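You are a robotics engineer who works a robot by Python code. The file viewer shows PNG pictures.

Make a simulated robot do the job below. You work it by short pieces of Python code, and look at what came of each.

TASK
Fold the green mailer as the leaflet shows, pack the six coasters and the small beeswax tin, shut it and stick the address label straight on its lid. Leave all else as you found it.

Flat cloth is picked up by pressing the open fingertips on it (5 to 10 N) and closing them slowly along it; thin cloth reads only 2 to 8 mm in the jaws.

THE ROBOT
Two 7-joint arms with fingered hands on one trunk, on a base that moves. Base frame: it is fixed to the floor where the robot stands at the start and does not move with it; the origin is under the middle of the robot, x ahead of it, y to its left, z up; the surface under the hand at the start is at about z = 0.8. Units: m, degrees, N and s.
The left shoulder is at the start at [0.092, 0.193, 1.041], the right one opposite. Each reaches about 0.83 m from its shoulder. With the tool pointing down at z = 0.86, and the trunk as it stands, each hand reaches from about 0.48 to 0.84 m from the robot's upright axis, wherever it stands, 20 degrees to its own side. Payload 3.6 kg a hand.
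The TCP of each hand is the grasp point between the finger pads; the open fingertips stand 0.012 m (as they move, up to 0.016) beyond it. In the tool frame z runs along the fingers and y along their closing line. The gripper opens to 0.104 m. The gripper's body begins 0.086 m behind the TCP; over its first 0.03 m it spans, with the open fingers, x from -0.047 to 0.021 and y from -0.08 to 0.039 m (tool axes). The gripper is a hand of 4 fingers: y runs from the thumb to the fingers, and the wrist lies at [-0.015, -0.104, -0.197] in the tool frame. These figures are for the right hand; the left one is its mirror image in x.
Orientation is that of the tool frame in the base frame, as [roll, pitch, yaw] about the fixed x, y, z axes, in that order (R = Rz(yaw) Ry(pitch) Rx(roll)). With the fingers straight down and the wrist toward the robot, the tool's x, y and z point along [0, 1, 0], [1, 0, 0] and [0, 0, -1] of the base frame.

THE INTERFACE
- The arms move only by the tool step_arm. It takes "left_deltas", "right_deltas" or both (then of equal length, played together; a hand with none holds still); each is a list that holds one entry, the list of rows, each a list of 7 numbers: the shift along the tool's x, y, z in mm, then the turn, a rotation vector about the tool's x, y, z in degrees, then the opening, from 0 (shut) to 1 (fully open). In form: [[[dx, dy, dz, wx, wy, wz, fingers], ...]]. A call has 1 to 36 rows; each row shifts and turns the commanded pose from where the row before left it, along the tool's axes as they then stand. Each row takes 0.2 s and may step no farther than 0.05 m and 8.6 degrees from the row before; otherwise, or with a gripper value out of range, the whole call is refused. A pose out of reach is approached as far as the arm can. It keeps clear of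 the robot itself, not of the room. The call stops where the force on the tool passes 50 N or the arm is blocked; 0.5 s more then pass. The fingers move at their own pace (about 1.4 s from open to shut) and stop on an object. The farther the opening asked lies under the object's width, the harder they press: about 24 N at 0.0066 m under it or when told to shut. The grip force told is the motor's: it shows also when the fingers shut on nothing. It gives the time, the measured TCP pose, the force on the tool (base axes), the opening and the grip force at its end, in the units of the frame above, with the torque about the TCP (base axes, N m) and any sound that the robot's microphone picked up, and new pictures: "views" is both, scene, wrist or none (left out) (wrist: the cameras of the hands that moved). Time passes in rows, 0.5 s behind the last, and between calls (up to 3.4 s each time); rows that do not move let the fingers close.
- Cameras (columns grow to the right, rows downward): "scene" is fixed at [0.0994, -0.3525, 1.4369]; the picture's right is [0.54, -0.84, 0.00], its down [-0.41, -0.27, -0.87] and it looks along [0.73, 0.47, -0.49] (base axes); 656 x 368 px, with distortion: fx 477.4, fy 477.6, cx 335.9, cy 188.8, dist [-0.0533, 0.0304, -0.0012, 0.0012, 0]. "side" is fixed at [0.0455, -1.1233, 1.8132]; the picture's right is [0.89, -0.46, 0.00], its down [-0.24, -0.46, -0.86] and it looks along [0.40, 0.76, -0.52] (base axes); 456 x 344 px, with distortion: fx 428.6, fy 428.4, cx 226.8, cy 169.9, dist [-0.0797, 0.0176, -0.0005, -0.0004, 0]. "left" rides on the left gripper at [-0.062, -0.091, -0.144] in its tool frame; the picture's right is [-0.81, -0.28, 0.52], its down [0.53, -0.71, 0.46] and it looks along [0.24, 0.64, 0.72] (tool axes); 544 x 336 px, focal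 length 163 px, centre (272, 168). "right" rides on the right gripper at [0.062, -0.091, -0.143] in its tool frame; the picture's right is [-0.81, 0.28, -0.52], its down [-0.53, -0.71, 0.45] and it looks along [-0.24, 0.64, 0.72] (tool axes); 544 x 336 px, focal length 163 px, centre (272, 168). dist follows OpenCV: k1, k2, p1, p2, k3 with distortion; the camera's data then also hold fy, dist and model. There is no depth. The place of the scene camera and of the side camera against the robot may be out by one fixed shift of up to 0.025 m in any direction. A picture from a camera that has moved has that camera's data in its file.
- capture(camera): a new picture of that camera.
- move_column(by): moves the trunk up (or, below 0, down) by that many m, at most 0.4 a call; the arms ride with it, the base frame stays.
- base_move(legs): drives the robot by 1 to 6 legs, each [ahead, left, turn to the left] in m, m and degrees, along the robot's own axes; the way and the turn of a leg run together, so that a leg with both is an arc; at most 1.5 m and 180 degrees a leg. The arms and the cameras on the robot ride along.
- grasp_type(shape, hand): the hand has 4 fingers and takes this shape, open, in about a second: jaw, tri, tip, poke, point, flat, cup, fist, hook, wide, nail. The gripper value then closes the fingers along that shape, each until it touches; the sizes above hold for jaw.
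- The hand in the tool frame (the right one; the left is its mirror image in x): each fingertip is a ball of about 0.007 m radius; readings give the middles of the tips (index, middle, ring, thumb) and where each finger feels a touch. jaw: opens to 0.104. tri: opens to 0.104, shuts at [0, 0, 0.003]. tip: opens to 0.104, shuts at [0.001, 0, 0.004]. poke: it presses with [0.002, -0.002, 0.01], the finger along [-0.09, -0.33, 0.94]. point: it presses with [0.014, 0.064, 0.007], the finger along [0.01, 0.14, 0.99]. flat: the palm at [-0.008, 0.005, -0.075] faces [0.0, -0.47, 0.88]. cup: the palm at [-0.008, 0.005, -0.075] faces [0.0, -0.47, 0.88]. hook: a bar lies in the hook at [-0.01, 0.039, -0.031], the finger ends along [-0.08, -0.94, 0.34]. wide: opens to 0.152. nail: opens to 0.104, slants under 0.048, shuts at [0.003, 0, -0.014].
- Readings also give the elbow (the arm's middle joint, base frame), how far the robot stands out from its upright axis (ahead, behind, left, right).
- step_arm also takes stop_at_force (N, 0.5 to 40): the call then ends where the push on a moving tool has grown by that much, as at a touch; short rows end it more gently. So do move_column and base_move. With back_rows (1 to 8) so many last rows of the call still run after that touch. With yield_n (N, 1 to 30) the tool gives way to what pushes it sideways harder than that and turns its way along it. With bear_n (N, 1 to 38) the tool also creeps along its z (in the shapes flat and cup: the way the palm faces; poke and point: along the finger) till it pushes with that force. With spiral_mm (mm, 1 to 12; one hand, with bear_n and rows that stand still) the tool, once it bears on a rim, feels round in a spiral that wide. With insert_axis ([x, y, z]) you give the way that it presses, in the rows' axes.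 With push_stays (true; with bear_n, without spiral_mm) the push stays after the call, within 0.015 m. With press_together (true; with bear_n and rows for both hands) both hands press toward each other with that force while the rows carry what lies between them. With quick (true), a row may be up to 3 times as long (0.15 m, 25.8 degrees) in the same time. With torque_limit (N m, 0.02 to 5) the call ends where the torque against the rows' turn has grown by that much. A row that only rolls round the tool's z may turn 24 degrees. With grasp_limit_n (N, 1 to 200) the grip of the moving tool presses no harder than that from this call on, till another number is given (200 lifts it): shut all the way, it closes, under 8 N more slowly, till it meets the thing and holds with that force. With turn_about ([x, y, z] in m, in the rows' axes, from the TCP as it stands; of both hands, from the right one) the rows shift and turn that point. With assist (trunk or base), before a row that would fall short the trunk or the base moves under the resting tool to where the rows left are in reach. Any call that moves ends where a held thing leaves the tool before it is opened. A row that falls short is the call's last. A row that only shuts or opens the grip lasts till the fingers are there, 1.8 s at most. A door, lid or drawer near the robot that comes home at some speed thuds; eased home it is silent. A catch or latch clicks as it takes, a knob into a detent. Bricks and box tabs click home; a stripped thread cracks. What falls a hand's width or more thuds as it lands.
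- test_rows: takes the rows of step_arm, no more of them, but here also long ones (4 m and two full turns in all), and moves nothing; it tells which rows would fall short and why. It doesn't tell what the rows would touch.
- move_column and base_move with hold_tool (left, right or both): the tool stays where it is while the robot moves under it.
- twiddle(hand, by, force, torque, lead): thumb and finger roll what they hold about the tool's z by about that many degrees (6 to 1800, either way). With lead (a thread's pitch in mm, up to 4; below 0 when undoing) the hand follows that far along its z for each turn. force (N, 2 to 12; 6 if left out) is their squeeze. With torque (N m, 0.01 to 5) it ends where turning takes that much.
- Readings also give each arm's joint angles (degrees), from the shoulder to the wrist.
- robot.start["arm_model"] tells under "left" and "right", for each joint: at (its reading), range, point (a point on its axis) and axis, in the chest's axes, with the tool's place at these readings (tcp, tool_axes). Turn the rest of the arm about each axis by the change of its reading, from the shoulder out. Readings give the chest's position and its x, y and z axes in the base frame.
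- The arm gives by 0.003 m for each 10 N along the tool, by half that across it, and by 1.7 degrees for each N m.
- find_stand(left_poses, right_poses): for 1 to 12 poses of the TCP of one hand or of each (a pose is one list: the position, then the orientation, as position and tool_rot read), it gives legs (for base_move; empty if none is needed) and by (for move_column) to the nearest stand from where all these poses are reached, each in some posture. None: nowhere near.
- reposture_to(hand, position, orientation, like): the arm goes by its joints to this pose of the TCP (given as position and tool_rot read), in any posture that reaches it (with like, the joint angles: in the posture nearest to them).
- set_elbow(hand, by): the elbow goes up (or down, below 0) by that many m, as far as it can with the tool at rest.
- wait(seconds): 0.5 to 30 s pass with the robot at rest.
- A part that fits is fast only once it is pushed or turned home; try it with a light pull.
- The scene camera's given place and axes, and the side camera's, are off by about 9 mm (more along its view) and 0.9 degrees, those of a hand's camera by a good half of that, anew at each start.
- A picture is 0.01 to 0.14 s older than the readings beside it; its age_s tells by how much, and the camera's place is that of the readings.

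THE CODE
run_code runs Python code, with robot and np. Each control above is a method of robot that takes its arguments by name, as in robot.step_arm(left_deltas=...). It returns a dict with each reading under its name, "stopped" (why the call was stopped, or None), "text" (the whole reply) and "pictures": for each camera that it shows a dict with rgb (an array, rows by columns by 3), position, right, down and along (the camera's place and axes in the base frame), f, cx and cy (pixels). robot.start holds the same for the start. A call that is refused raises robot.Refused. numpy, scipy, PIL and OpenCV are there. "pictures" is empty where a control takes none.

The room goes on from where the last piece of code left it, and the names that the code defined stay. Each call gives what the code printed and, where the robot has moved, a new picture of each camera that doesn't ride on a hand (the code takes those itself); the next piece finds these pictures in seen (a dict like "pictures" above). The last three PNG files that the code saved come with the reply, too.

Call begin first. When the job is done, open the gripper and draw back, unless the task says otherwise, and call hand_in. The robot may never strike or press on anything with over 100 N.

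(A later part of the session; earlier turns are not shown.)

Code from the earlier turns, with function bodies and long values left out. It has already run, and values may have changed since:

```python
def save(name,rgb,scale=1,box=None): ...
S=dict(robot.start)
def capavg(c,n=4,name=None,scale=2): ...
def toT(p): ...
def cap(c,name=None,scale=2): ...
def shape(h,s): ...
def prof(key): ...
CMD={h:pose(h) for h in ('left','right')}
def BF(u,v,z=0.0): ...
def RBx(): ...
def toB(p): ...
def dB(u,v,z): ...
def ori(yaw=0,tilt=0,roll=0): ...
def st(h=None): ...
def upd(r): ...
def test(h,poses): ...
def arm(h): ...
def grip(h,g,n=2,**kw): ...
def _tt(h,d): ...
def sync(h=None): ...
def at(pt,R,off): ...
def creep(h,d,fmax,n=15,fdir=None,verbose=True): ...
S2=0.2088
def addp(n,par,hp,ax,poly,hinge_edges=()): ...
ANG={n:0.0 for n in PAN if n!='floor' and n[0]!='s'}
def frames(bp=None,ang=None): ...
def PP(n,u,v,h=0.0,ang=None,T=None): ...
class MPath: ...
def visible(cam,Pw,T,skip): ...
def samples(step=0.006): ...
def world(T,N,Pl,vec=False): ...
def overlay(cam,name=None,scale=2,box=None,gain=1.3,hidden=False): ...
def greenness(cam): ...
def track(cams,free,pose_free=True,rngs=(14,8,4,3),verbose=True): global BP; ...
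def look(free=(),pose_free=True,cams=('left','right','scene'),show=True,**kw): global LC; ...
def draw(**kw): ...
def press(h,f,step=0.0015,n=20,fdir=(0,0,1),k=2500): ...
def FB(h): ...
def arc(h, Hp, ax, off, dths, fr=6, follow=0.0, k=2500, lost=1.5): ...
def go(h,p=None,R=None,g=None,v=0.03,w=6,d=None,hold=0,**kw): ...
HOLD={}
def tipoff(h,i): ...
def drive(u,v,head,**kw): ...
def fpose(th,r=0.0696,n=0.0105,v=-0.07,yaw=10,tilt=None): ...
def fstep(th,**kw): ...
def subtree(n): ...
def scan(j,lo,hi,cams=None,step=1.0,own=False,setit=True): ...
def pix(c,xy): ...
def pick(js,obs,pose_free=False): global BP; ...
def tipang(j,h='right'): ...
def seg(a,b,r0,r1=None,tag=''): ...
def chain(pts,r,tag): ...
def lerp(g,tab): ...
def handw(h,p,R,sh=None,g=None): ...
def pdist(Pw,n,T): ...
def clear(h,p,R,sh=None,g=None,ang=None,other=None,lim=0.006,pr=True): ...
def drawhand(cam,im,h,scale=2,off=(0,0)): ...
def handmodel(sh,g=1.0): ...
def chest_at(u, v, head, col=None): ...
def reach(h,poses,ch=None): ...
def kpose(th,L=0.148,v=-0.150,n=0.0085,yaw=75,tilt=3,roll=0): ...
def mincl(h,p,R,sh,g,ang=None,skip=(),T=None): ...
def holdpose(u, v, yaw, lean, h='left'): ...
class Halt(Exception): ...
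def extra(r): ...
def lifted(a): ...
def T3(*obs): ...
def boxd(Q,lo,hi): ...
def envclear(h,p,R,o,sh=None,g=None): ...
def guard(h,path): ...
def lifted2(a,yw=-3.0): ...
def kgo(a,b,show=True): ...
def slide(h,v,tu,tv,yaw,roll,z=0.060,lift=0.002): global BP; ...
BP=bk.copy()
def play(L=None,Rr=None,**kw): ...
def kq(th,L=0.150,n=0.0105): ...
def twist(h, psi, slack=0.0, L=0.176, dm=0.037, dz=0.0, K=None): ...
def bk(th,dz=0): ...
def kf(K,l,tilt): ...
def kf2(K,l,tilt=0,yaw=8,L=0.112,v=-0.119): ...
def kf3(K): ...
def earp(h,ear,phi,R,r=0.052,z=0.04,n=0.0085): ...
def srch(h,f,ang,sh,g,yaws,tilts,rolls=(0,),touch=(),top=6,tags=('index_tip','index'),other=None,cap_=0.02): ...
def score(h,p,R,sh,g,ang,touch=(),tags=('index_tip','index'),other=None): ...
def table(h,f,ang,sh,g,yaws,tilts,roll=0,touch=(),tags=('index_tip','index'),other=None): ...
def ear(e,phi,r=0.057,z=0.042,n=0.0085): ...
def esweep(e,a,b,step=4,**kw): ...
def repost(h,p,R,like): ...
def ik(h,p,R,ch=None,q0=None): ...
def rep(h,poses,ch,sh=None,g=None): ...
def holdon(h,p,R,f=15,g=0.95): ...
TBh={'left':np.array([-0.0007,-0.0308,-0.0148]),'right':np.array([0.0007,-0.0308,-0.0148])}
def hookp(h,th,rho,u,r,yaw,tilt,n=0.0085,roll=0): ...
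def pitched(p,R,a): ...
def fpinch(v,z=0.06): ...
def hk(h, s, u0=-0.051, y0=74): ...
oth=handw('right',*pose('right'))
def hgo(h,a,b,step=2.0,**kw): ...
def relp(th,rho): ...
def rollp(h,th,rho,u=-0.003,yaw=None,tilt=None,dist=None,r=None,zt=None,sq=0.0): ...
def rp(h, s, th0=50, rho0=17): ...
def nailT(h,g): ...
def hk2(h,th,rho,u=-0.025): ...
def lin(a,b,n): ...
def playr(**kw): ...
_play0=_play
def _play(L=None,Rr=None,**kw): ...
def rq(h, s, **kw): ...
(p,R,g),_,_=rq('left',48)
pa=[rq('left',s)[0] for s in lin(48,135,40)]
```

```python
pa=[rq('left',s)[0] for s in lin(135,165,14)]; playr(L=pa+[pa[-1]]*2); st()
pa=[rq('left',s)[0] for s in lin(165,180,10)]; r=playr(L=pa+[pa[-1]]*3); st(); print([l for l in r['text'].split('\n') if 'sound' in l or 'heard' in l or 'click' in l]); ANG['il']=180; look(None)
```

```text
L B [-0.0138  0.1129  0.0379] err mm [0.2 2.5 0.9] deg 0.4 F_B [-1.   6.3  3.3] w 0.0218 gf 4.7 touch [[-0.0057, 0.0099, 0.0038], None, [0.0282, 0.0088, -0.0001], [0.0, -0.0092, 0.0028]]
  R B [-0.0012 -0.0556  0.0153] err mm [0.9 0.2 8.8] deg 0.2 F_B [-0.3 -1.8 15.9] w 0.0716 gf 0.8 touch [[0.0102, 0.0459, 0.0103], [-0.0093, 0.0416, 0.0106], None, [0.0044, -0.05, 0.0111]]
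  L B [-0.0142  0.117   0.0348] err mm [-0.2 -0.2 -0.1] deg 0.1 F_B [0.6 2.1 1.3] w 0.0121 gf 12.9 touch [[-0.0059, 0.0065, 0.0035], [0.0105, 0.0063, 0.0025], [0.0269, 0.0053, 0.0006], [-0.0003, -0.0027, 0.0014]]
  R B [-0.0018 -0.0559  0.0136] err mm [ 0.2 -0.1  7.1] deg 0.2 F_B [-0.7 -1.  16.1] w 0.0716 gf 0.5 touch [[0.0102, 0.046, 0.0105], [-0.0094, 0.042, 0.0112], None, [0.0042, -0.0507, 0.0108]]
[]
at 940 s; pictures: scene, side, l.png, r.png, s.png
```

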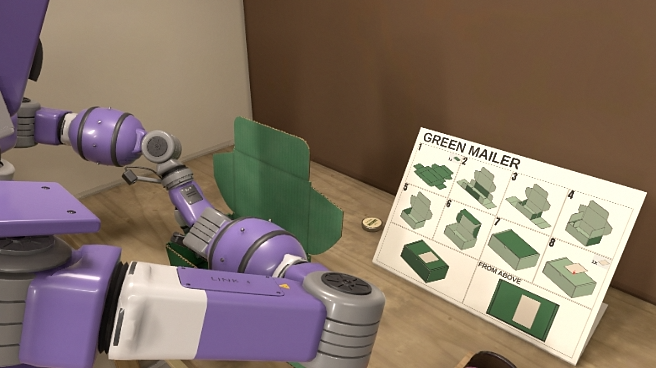

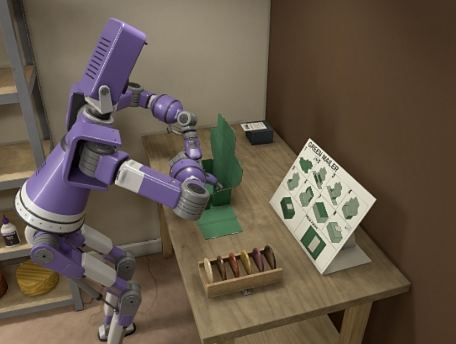

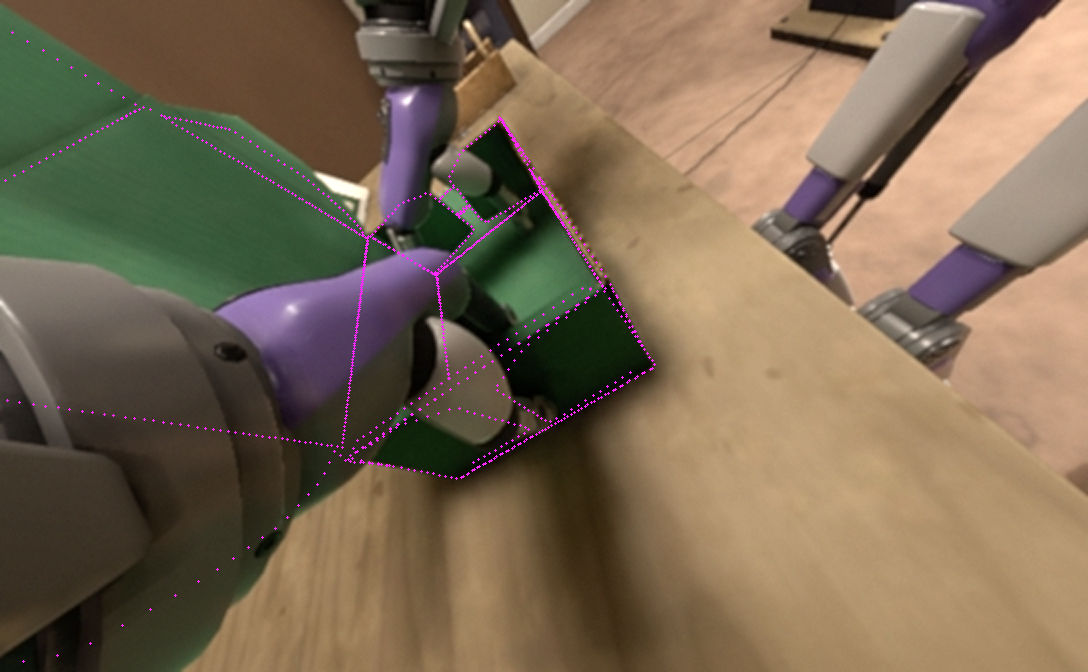

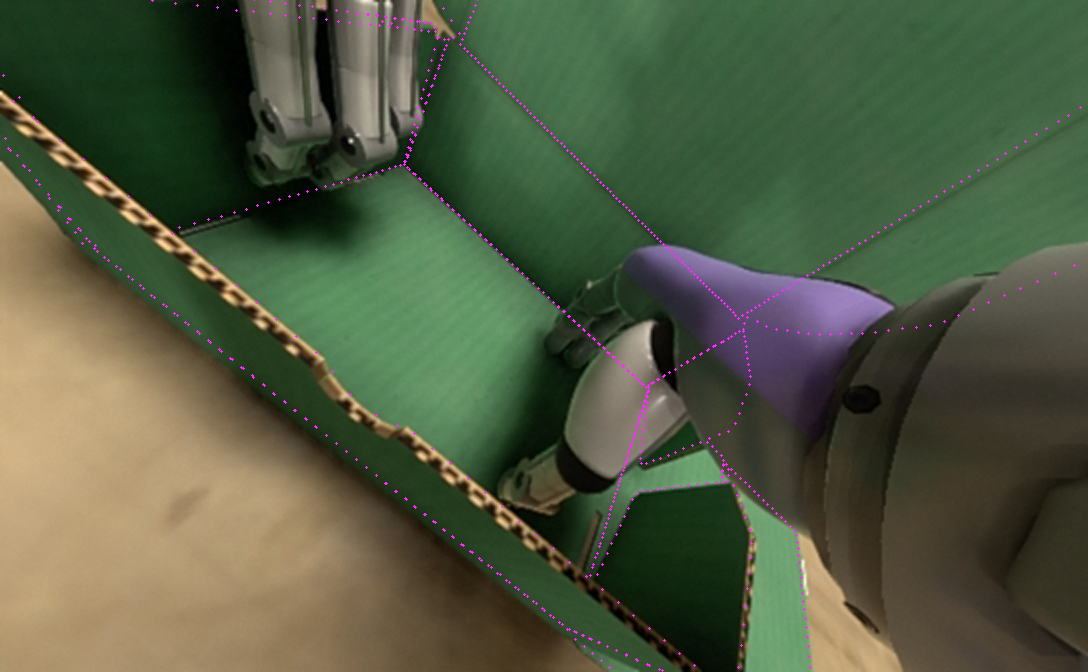

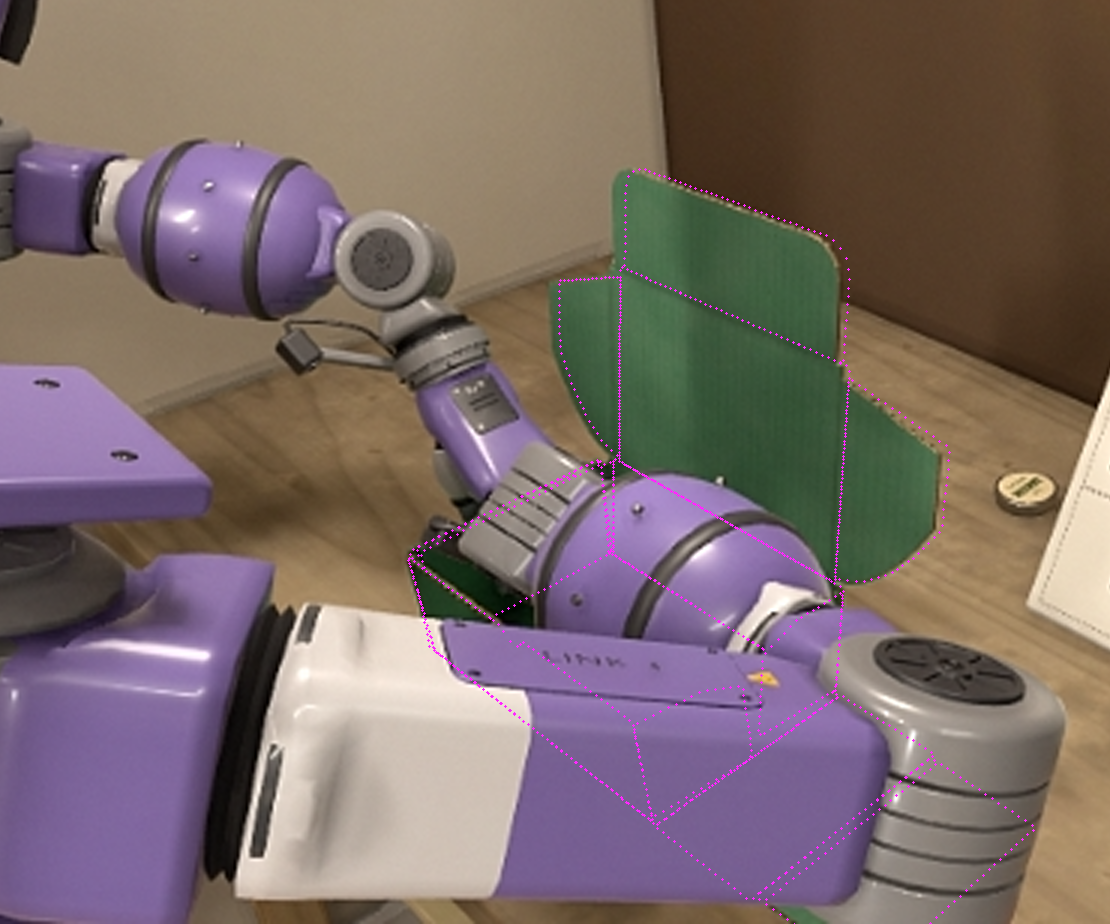

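```python
r=grip('left',0.0,4); st(); print(r['text'][:1800])
```

```text
L B [-0.0144  0.1171  0.0346] err mm [-0.4 -0.  -0.3] deg 0.2 F_B [0.4 2.6 0.8] w 0.0102 gf 24.6 touch [[-0.005, 0.0068, 0.0028], [0.0123, 0.0064, 0.0034], [0.0282, 0.0064, -0.001], [0.0, -0.0029, 0.0009]]
  R B [-0.0018 -0.0559  0.0136] err mm [ 0.2 -0.1  7.1] deg 0.2 F_B [-0.7 -1.4 15.8] w 0.0716 gf 0.3 touch [[0.0098, 0.0456, 0.0106], [-0.0093, 0.0415, 0.0117], None, [0.0036, -0.0503, 0.0117]]
time: 940.8
left_position: [0.6353, 0.3341, 0.8346]
left_tool_rot: [-179.4, 0.2, -8.8]
left_wrist_force: [0.3, 2.5, 1.0]
left_mean force: [0.79, 2.53, 0.78]
left_ft_torque: [0.05, 0.01, -0.07]
left_gripper_width: 0.0102
left_finger_force: 24.6
left_shape: jaw
left_fingertips: [[-0.0048, 0.0114, 0.0029], [0.0117, 0.0108, 0.0024], [0.0276, 0.0113, -0.0008], [0.0001, -0.0081, 0.0011]]
left_touch: [[-0.005, 0.0068, 0.0028], [0.0123, 0.0064, 0.0034], [0.0282, 0.0064, -0.001], [0.0, -0.0029, 0.0009]]
left_joint angles: [101.8, 61.2, -90.2, 108.4, 106.0, -52.4, -52.8]
left_elbow: [0.4981, 0.6567, 1.0987]
right_position: [0.6213, 0.1612, 0.8136]
right_tool_rot: [179.7, -0.2, 93.6]
right_wrist_force: [-0.9, -1.6, 15.8]
right_mean force: [-0.89, -1.27, 15.76]
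right_ft_torque: [0.02, 0.23, -0.06]
right_gripper_width: 0.0716
right_finger_force: 0.3
right_shape: jaw
right_fingertips: [[0.0063, 0.0421, 0.0042], [-0.0114, 0.0422, 0.0027], [-0.0275, 0.0434, -0.0002], [0.0001, -0.0451, 0.0026]]
right_touch: [[0.0098, 0.0456, 0.0106], [-0.0093, 0.0415, 0.0117], -, [0.0036, -0.0503, 0.0117]]
right_joint angles: [96.6, 33.9, -94.4, 122.0, 28.0, -78.0, 81.5]
right_elbow: [0.4421, -0.141, 1.0433]
left joints allow a turn about the tool's z of: [150.0, -180.0]
trunk travel left (down, up): [-0.386, 0.15]
robot x, y, heading: [0.1838, 0.259, -10.2]
stands out: [0.525, 0.263, 0.518, 0.404]
chest position: [0.2337, 0.2461, 1.1636]
chest axes: [[0.8583, -0.1542, -0.4894], [0.1767, 0.9843, -0.0001], [0.4817, -0.0864, 0.8721]]
stops so far: 1
at 941 s; pictures: scene, side
```

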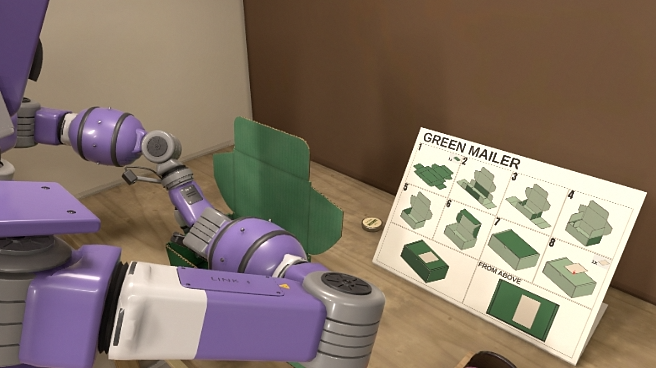

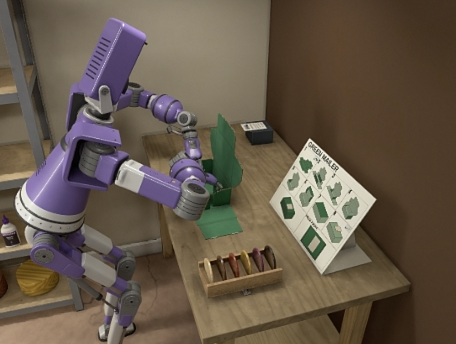

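```python
print(list(robot.start.keys())); print([k for k in S if k not in robot.start])
for i in range(3):
    r=go('left',d=RBx()@np.array([0,0.0012,0]),v=0.001,hold=3); st('left'); print([l for l in r['text'].split('\n') if 'sound' in l or 'heard' in l or 'click' in l])
c=cap('right'); save('r.png',c['rgb'],5,(40,40,240,160))
```

```text
['stopped', 'text', 'time', 'left_position', 'left_tool_rot', 'left_wrist_force', 'left_ft_torque', 'left_gripper_width', 'left_finger_force', 'left_shape', 'left_fingertips', 'left_joint angles', 'left_elbow', 'right_position', 'right_tool_rot', 'right_wrist_force', 'right_ft_torque', 'right_gripper_width', 'right_finger_force', 'right_shape', 'right_fingertips', 'right_joint angles', 'right_elbow', 'trunk travel left (down, up)', 'robot x, y, heading', 'stands out', 'chest position', 'chest axes', 'pictures', 'arm_model']
["left joints allow a turn about the tool's z of", "right joints allow a turn about the tool's z of", 'stopped in row 22 (right hand)', 'stopped in row 12 (left hand)', 'stopped in row 2 (left hand)', 'stops so far', 'stopped in row 9 (left hand)', 'right hand out of reach, approached as far as the arm can', 'stopped in row 4 (left hand)', 'stopped in row 10 (right hand)', 'stopped in row 3 (left hand)', 'left_mean force', 'left_touch', 'right_mean force', 'right_touch']
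  L B [-0.0137  0.1187  0.036 ] err mm [0.3 0.3 1.1] deg 0.2 F_B [-0.1  0.4  1.5] w 0.0105 gf 24.0 touch [[-0.0043, 0.0054, 0.0029], [0.0102, 0.0063, 0.0031], [0.0276, 0.0054, -0.0016], [-0.0004, -0.0026, 0.0007]]
[]
  L B [-0.0138  0.1191  0.0361] err mm [ 0.2 -0.4  1.2] deg 0.2 F_B [ 0.8 -2.8  1.3] w 0.0104 gf 23.9 touch [[-0.0046, 0.0068, 0.0035], [0.0111, 0.0067, 0.0029], [0.0269, 0.0068, -0.0015], [-0.0007, -0.0026, 0.0009]]
[]
  L B [-0.0131  0.1202  0.0351] err mm [ 0.9 -0.6  0.2] deg 0.3 F_B [ 0.1 -4.5  0.7] w 0.0105 gf 23.4 touch [[-0.0044, 0.0073, 0.0023], [0.0111, 0.0061, 0.0027], [0.0273, 0.0067, -0.0011], [0.0, -0.0026, 0.0011]]
[]
at 944 s; pictures: scene, side, r.png
```

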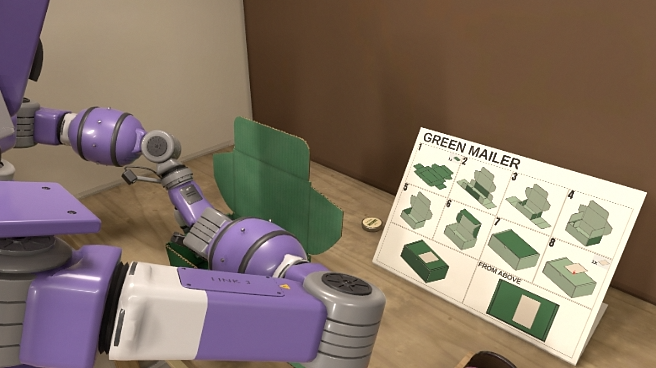

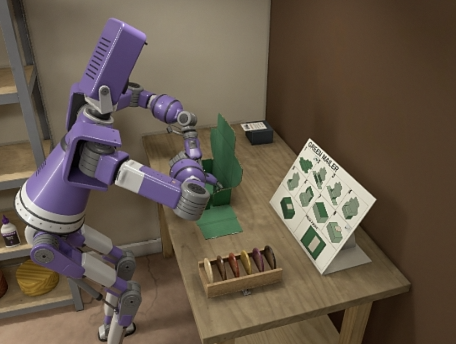

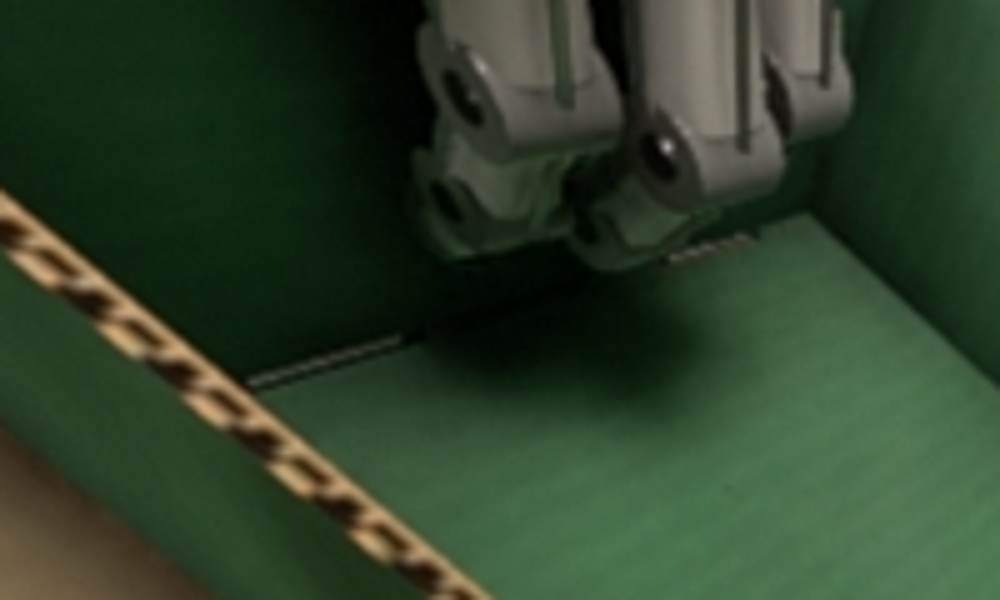

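```python
go('left',d=RBx()@np.array([0,-0.002,0]),v=0.001,hold=2); st('left')
for g in [0.09,0.13,0.2,0.35]:
    grip('left',g,3); st('left')
go('left',d=[0,0,0.08],v=0.012)
look(['K','lid'],True)
```

```text
L B [-0.0131  0.1199  0.0351] err mm [0.9 1.1 0.2] deg 0.2 F_B [ 1.6 -1.7  1.6] w 0.01 gf 24.0 touch [[-0.0056, 0.0066, 0.0028], [0.0114, 0.0066, 0.0026], [0.0271, 0.0073, -0.0013], [0.0001, -0.0022, 0.0006]]
  L B [-0.0135  0.1196  0.0351] err mm [0.5 0.8 0.2] deg 0.1 F_B [ 1.7 -1.6  1.9] w 0.0107 gf 0.1 touch [[-0.0055, 0.0058, 0.0042], [0.0111, 0.0062, 0.003], [0.0267, 0.0064, -0.0007], [0.0012, -0.0037, 0.0017]]
  L B [-0.0139  0.1191  0.0343] err mm [ 0.1  0.4 -0.6] deg 0.1 F_B [ 0.7 -1.1  0.3] w 0.0142 gf 9.1 touch [[-0.006, 0.0076, 0.0032], [0.0106, 0.0078, 0.0029], [0.0288, 0.0073, 0.001], [0.0001, -0.0021, 0.0017]]
  L B [-0.0138  0.119   0.0344] err mm [ 0.2  0.3 -0.5] deg 0.2 F_B [-0.  -0.1  0. ] w 0.0187 gf 0.1 touch None
  L B [-0.0138  0.119   0.0344] err mm [ 0.2  0.3 -0.5] deg 0.1 F_B [ 0.1  0.2 -0.2] w 0.0352 gf 0.1 touch None
BP [0.6299 0.2148] yaw -8.72 sd [0.1 0.2 0.1] {'K': '84.0~0.7', 'lid': '0.9~1.1'} n [184, 133, 158] med 0.82
at 952 s; pictures: scene, side, l.png, r.png, s.png
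```

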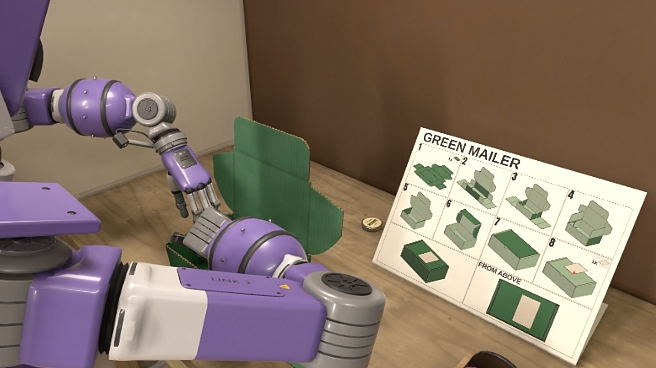

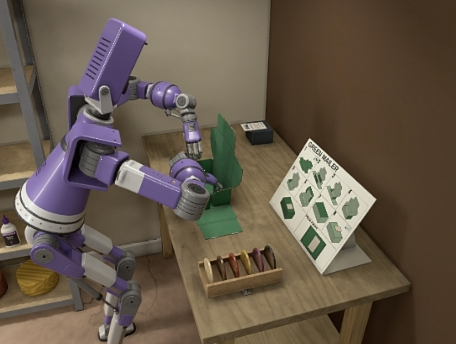

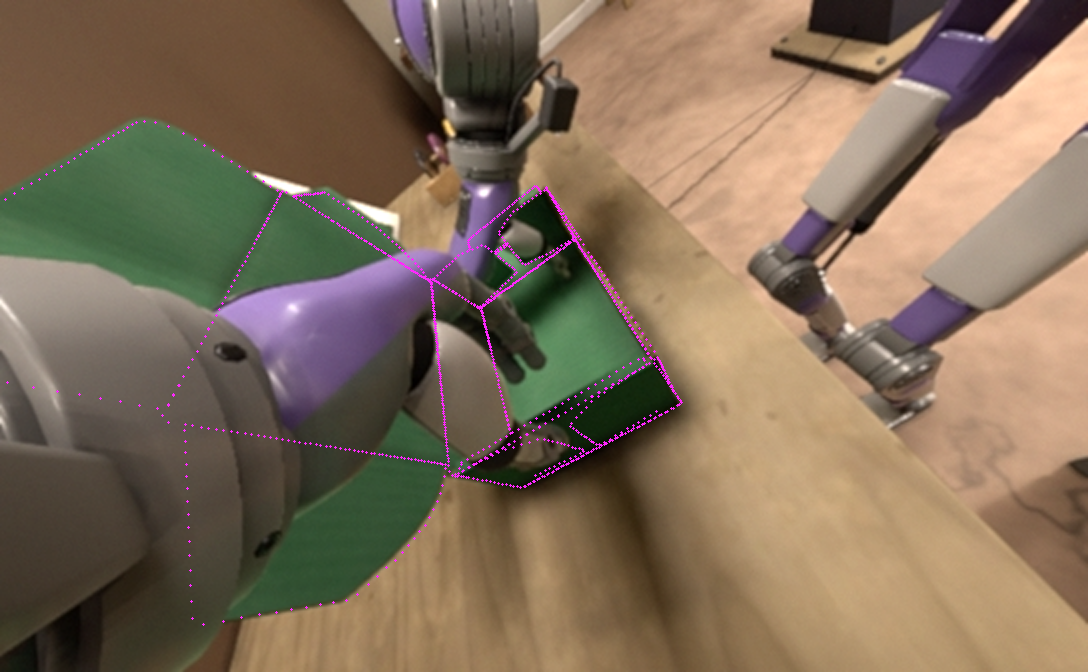

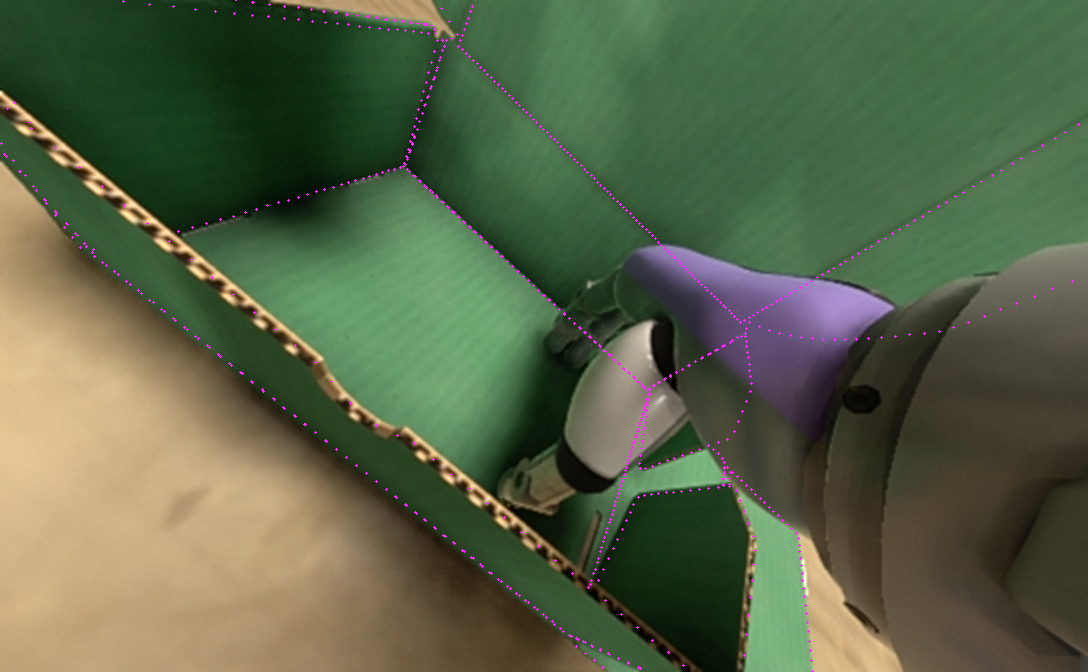

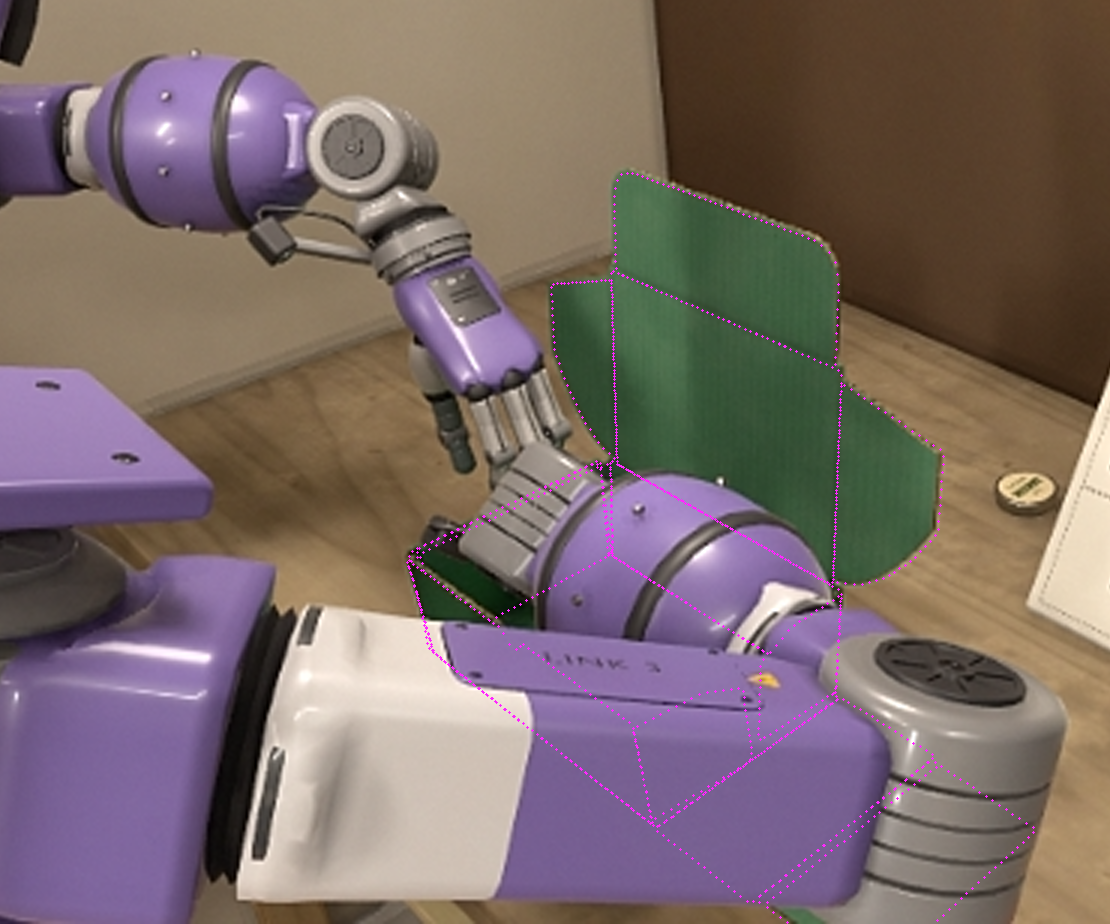

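```python
c=capavg('right'); im=np.clip((c['rgb']/255.)**0.6*255,0,255).astype(np.uint8); save('r.png',im,8,(80,60,220,135))
```

```text
at 952 s; pictures: r.png
```

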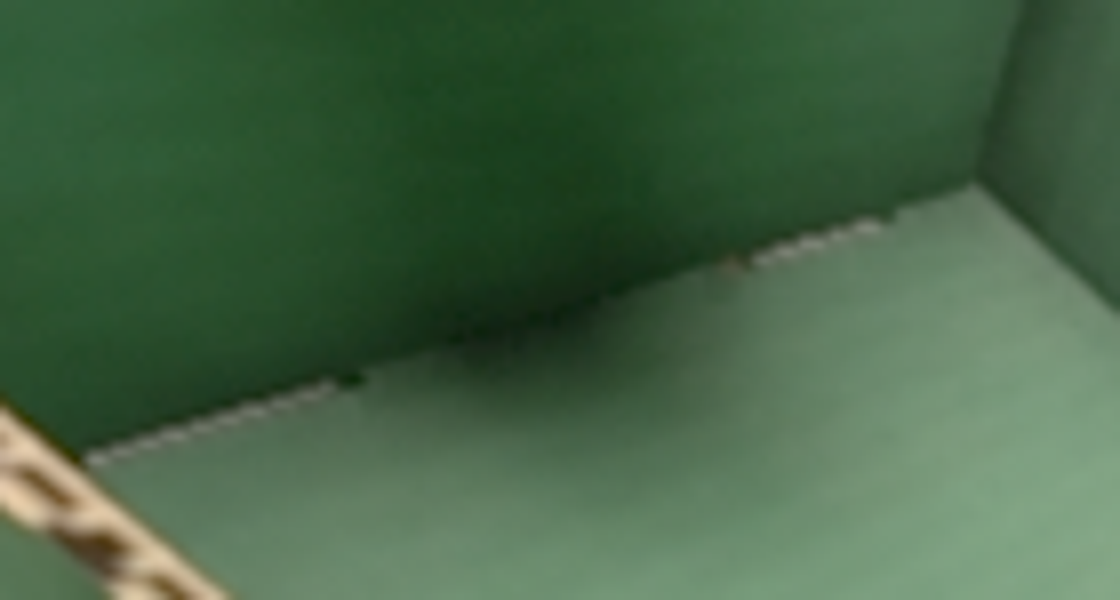

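```python
ANG.update(ol=90,il=180,eFl=90,eKl=90,F=85.5)
def hk2(h,th,rho,u=-0.025):
    sv=1 if h=='left' else -1; an=dict(ANG); an['o'+h[0]]=th; an['i'+h[0]]=rho
    g=float(np.interp(rho,[45,75,95,110],[0.45,0.27,0.2,0.1])); R=ori(-sv*78,np.interp(th+rho,[70,155,180,200],[12,-3,-3,-12]))
    return at(PP('i'+h[0],u,sv*(S2+0.06),-0.0085,ang=an),R,nailT(h,g)),R,g
def plan_r():
    Rh=ori(74,25)
    P1=[(at(BF(-0.04,-0.312,0.0195),Rh,TBh['right']),Rh)]+[hk('right',s)[0] for s in (6,20,50,90)]+[hk2('right',90,110)[:2]]
    P2=[rq('right',s)[0][:2] for s in (48,90,135,180)]
    return P1,P2
P1,P2=plan_r()
print(rep('right',P1,None,'nail',0.45)); print(rep('right',P2,None,'jaw',0.7))
print(rep('left',[fpinch(0.04),pitched(*fpinch(0.04),14),(BF(-0.004,0.055,0.0135),ori(-12,0))],None,'jaw',0.4))
print(toT([*BP[:2],0]))
```

```text
[ 93  77 -96  97 -22  45  74] e0 elb(0.29,-0.21,1.10) rack -0.00
     [ 92  77 -97 103 -20  39  73] e0 elb(0.29,-0.21,1.10) rack -0.00
     [ 97  79 -92 112 -34  38  93] e0 elb(0.28,-0.21,1.12) rack 0.06
     [105  69 -84 118 -67  45 136] e0 elb(0.34,-0.19,1.12) rack 0.14
     [117  47 -91 118 -86  52 169] e0 elb(0.44,-0.12,1.14) rack 0.18
     [  80   28  -57  112 -115   87  169] e0 elb(0.44,-0.03,0.98) rack 0.06

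     [101  77 -88 113 142 -41 -77] e0 elb(0.30,-0.21,1.12) rack 0.10
     [ 99  57 -90 107 139 -38 -78] e0 elb(0.39,-0.16,1.08) rack 0.09
     [100  52 -89 107 111 -45 -53] e0 elb(0.41,-0.14,1.08) rack 0.11
     [101  50 -88 108  98 -52 -42] e0 elb(0.42,-0.13,1.08) rack 0.12

     [  98   40  -90  141   39 -101   98] e6 elb(0.45,0.65,1.06) wall 0.21
     [106  42 -84 132  63 -95  90] e0 elb(0.45,0.66,1.10) wall 0.20
     [ 95  48 -94 129  27 -74  79] e0 elb(0.42,0.69,1.06) wall 0.18
[0.583  0.3209 0.    ]
at 952 s; pictures: none, as the robot has not moved
```

```python
sync(); go('right',d=[0,0,0.02],v=0.005); go('right',d=[0,0,0.09],v=0.02)
go('right',BF(-0.03,-0.22,0.13),ori(35,5),v=0.025); arm('right')
Rw=ori(-90,0); pw=BF(-0.008,0.1172,0.05)
go('left',pw,Rw,v=0.012); grip('left',0.0,3); st('left'); HOLD['left']=True
dv=RBx()@np.array([0,0.06,0]); go('left',pw+dv+[0,0,0.0005],v=0.006,hold=2); st('left'); HOLD['left']=False
BP[:2]+=dv[:2]
grip('left',0.35,3); go('left',d=[0,0,0.075],v=0.015); arm('left')
look(['K','lid'],True)
```

```text
right q [105.8, 79.3, -83.8, 136.8, 64.6, -48.4, 28.6] elbowT [ 0.292 -0.213  1.136]
  L B [-0.0084  0.1185  0.0517] err mm [-0.4  1.3  1.7] deg 0.3 F_B [-0.1 -0.2  0.4] w 0.0006 gf 23.9 touch [[-0.0046, 0.002, 0.0041], [0.0097, 0.0025, 0.0043], [0.0282, 0.0012, 0.0008], [-0.0003, -0.0067, 0.0033]]
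  L B [-0.0082  0.1788  0.0509] err mm [-0.2  1.6  0.4] deg 0.1 F_B [-0.  -0.2 -0.1] w 0.0005 gf 24.2 touch [[-0.0062, 0.0025, 0.0042], [0.0098, 0.0005, 0.0033], [0.0281, -0.0011, 0.0001], [-0.002, -0.0074, 0.0028]]
  left q [111.5, 70.2, -86.6, 108.7, 116.8, -64.8, -57.8] elbowT [0.341 0.758 1.138]
BP [0.6511 0.2774] yaw -3.60 sd [0.2 0.2 0.1] {'K': '84.4~0.5', 'lid': '-0.2~0.7'} n [151, 349, 329] med 0.53
at 967 s; pictures: scene, side, l.png, r.png, s.png
```

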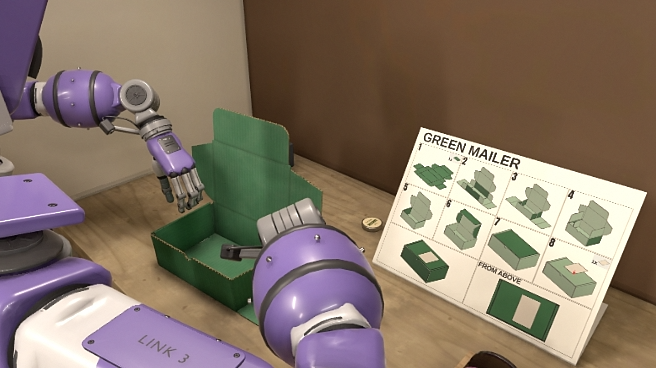

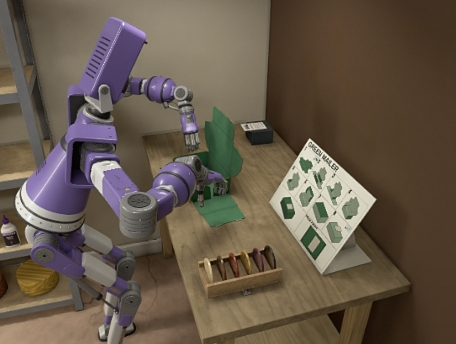

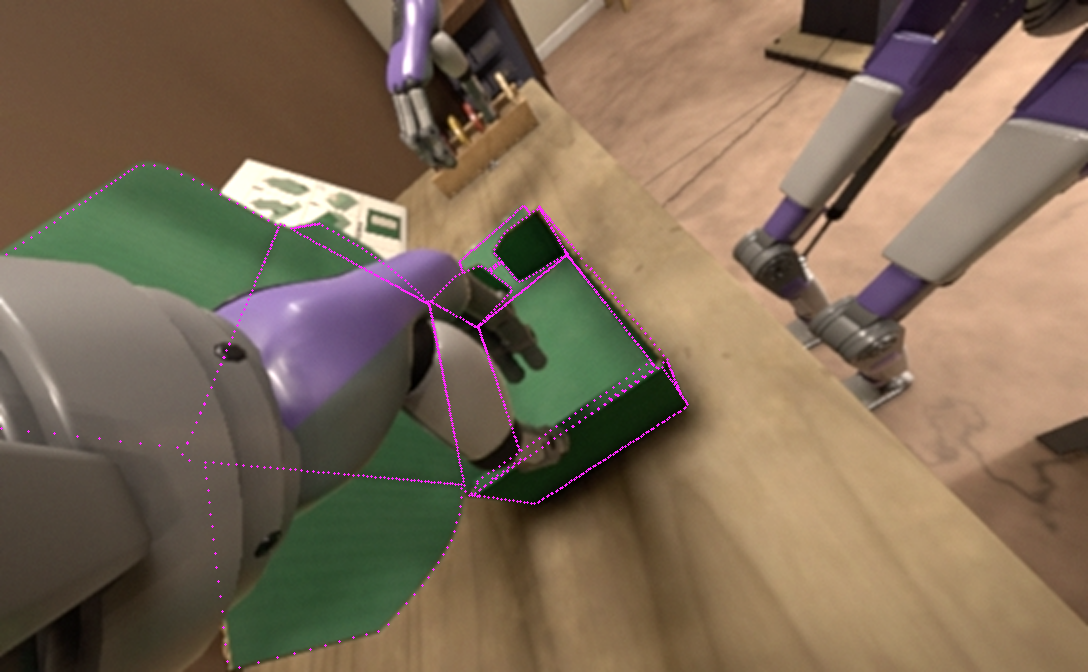

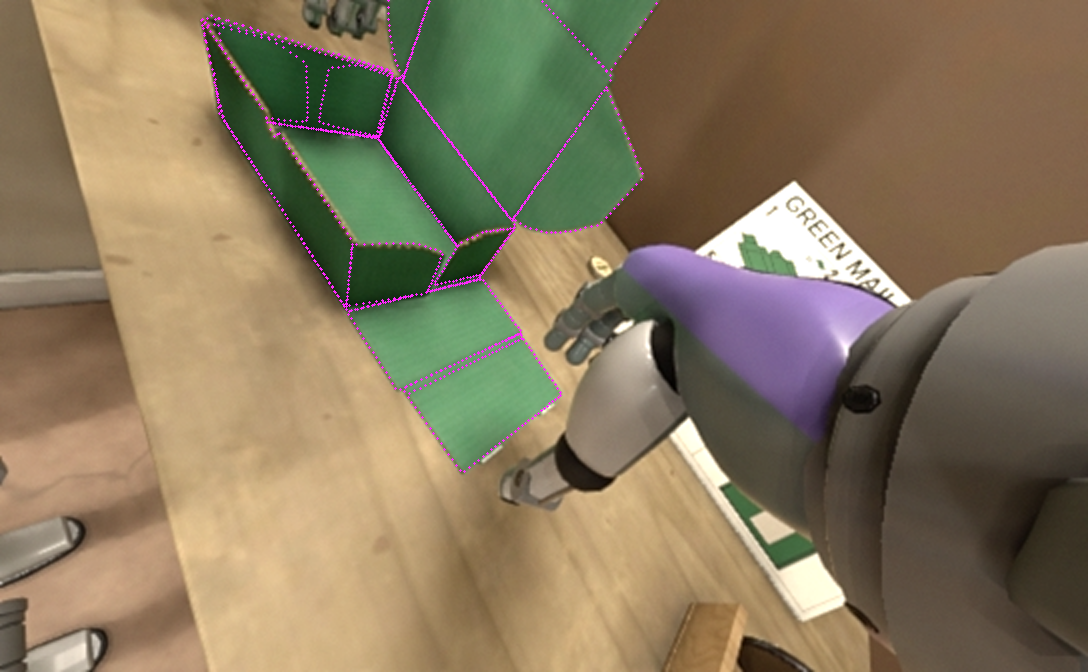

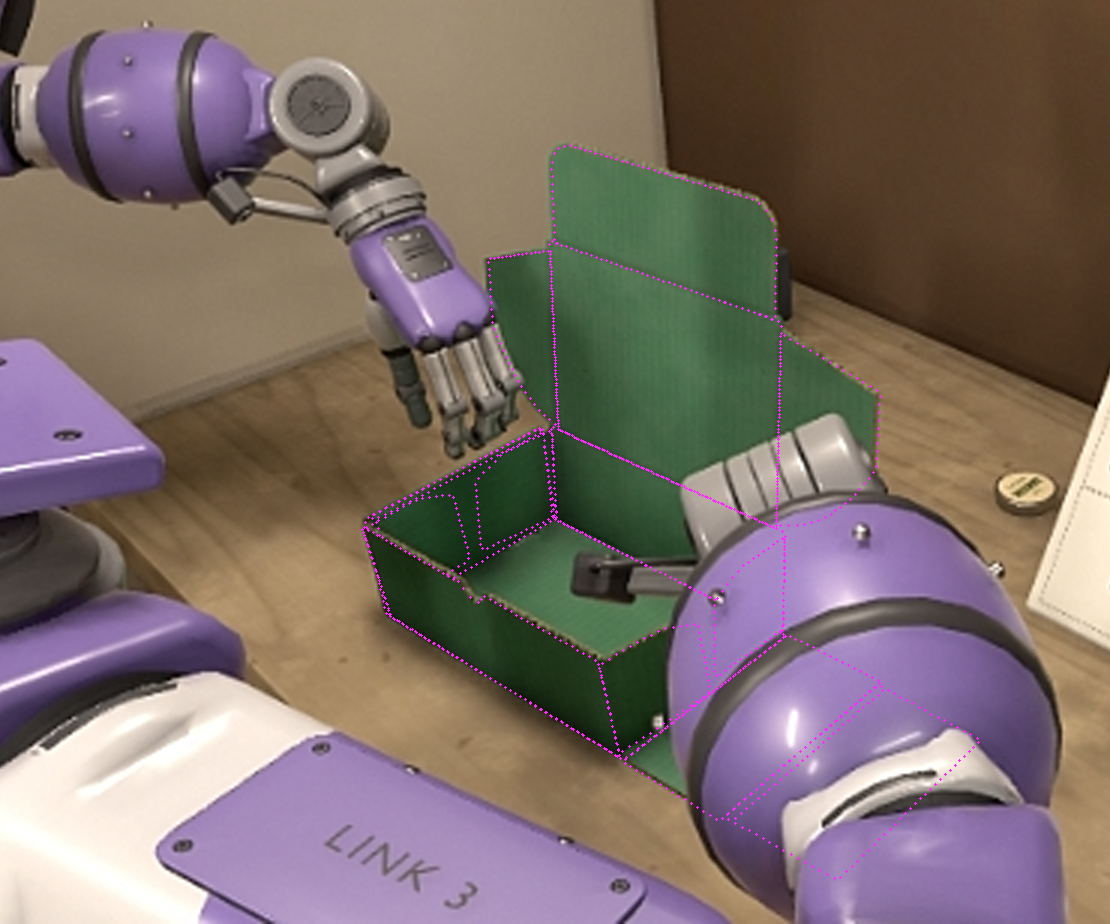

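```python
P1,P2=plan_r()
def rep(h,poses,ch,sh=None,g=None,q=None):
    s=''
    for p,R in poses:
        q,e,o=ik(h,p,R,ch,q); ec=envclear(h,p,R,o,sh,g); m=min(ec,key=ec.get); el=toT(o[3])
        s+='\n     %s e%.0f elb(%.2f,%.2f,%.2f) %s %.2f'%(q.round(0).astype(int),e,*el,m,ec[m])
    return s
print(rep('right',P1,None,'nail',0.45,q=[95,75,-90,100,150,-45,-95])); print(rep('right',P2,None,'jaw',0.7))
print(rep('left',[fpinch(0.04),pitched(*fpinch(0.04),14),(BF(-0.004,0.055,0.0135),ori(-12,0))],None,'jaw',0.4))
```

```text
[ 94  65 -94  93 153 -43 -99] e0 elb(0.35,-0.18,1.09) rack 0.02
     [ 93  65 -95  99 153 -38 -99] e0 elb(0.35,-0.18,1.08) rack 0.03
     [ 98  67 -91 107 139 -37 -80] e0 elb(0.35,-0.18,1.10) rack 0.08
     [105  55 -84 111 110 -46 -40] e0 elb(0.40,-0.15,1.11) rack 0.15
     [109  33 -82 108  91 -58 -13] e0 elb(0.48,-0.06,1.11) rack 0.16
     [104  22 -87 101  79 -65  -7] e0 elb(0.50,-0.00,1.08) rack 0.15

     [102  64 -87 108 137 -40 -71] e0 elb(0.36,-0.18,1.11) rack 0.11
     [ 99  44 -89  98 136 -39 -75] e0 elb(0.44,-0.11,1.07) rack 0.11
     [101  38 -88  98 110 -47 -53] e0 elb(0.45,-0.08,1.07) rack 0.11
     [101  36 -88  98  99 -55 -43] e0 elb(0.46,-0.07,1.07) rack 0.12

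     [100  52 -91 141  43 -94  95] e12 elb(0.41,0.70,1.08) wall 0.16
     [106  54 -84 134  63 -91  86] e0 elb(0.41,0.71,1.11) wall 0.16
     [ 95  59 -94 130  27 -68  79] e0 elb(0.38,0.73,1.08) wall 0.14
at 967 s; pictures: none, as the robot has not moved
```

```python
ch=chest_at(0.105,0.265,-10)
print(rep('right',P1,ch,'nail',0.45,q=[95,75,-90,100,150,-45,-95]))
print(rep('left',[fpinch(0.04),pitched(*fpinch(0.04),14),(BF(-0.004,0.055,0.0135),ori(-12,0))],ch,'jaw',0.4))
drive(0.105,0.265,-10.2,hold_tool='both')
go('right',BF(-0.045,-0.30,0.075),ori(66,12),v=0.02); shape('right','nail'); grip('right',0.45,3); arm('right')
look(['K','lid'],True,show=False)
Pp,Rp=fpinch(0.035)
go('left',Pp+[0,0,0.07],Rp,g=0.4,v=0.02); arm('left'); go('left',Pp,Rp,v=0.012,hold=1); st('left')
grip('left',0.0,3); st('left'); HOLD['left']=True
play(L=[pitched(Pp,Rp,a) for a in np.linspace(0,14,11)[1:]]+[pitched(Pp,Rp,14)]*2); st()
look(None)
```

```text
[ 95  60 -93  88 151 -44 -97] e0 elb(0.34,-0.18,1.08) rack 0.02
     [ 94  60 -93  94 152 -38 -96] e0 elb(0.34,-0.18,1.07) rack 0.02
     [ 99  61 -90 102 139 -38 -78] e0 elb(0.34,-0.19,1.09) rack 0.07
     [106  50 -84 104 111 -47 -41] e0 elb(0.40,-0.15,1.11) rack 0.15
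     [110  29 -82  99  93 -59 -17] e0 elb(0.46,-0.05,1.11) rack 0.16
     [105  18 -86  91  82 -65 -12] e0 elb(0.48,0.01,1.08) rack 0.16

     [ 99  57 -90 140  37 -88  91] e0 elb(0.36,0.70,1.09) wall 0.16
     [106  55 -83 128  64 -88  79] e0 elb(0.38,0.70,1.11) wall 0.17
     [ 96  60 -93 124  31 -63  74] e0 elb(0.35,0.71,1.08) wall 0.15
robot T [0.0996 0.263 ] -10.1
  right q [95.3, 67.3, -80.3, 104.8, 116.5, -43.8, -54.3] elbowT [ 0.312 -0.207  1.101]
BP [0.6511 0.2771] yaw -3.47 sd [0.2 0.2 0.1] {'K': '84.4~0.6', 'lid': '0.4~0.9'} n [156, 366, 408] med 0.56
  left q [111.0, 57.5, -88.0, 142.9, 51.5, -91.6, 91.6] elbowT [0.368 0.7   1.137]
  L B [-0.0817  0.036   0.0598] err mm [-0.6  1.  -0.2] deg 0.1 F_B [ 0.4 -0.1  0.1] w 0.0405 gf 0.0 touch None
  L B [-0.0817  0.0362  0.0601] err mm [-0.6  1.2  0.1] deg 0.1 F_B [ 0.2 -0.1  0.1] w 0.0 gf 24.0 touch [[-0.0133, -0.0001, 0.0025], [0.0112, -0.002, 0.0028], [0.0272, -0.0029, 0.0006], [-0.0027, -0.0026, 0.0021]]
  L B [-0.063   0.036   0.0975] err mm [-1.1  1.   1.2] deg 0.2 F_B [-0.   0.3  0.2] w 0.0 gf 24.3 touch [[-0.0078, 0.0022, 0.0033], [0.011, -0.0009, 0.0034], [0.027, -0.0053, -0.0001], [-0.001, -0.0019, 0.0012]]
  R B [-0.0462 -0.3003  0.0752] err mm [-0.5 -0.7  0.2] deg 0.2 F_B [-0.  -0.2  0.1] w 0.0487 gf 0.0 touch None
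at 983 s; pictures: scene, side, l.png, r.png, s.png
```

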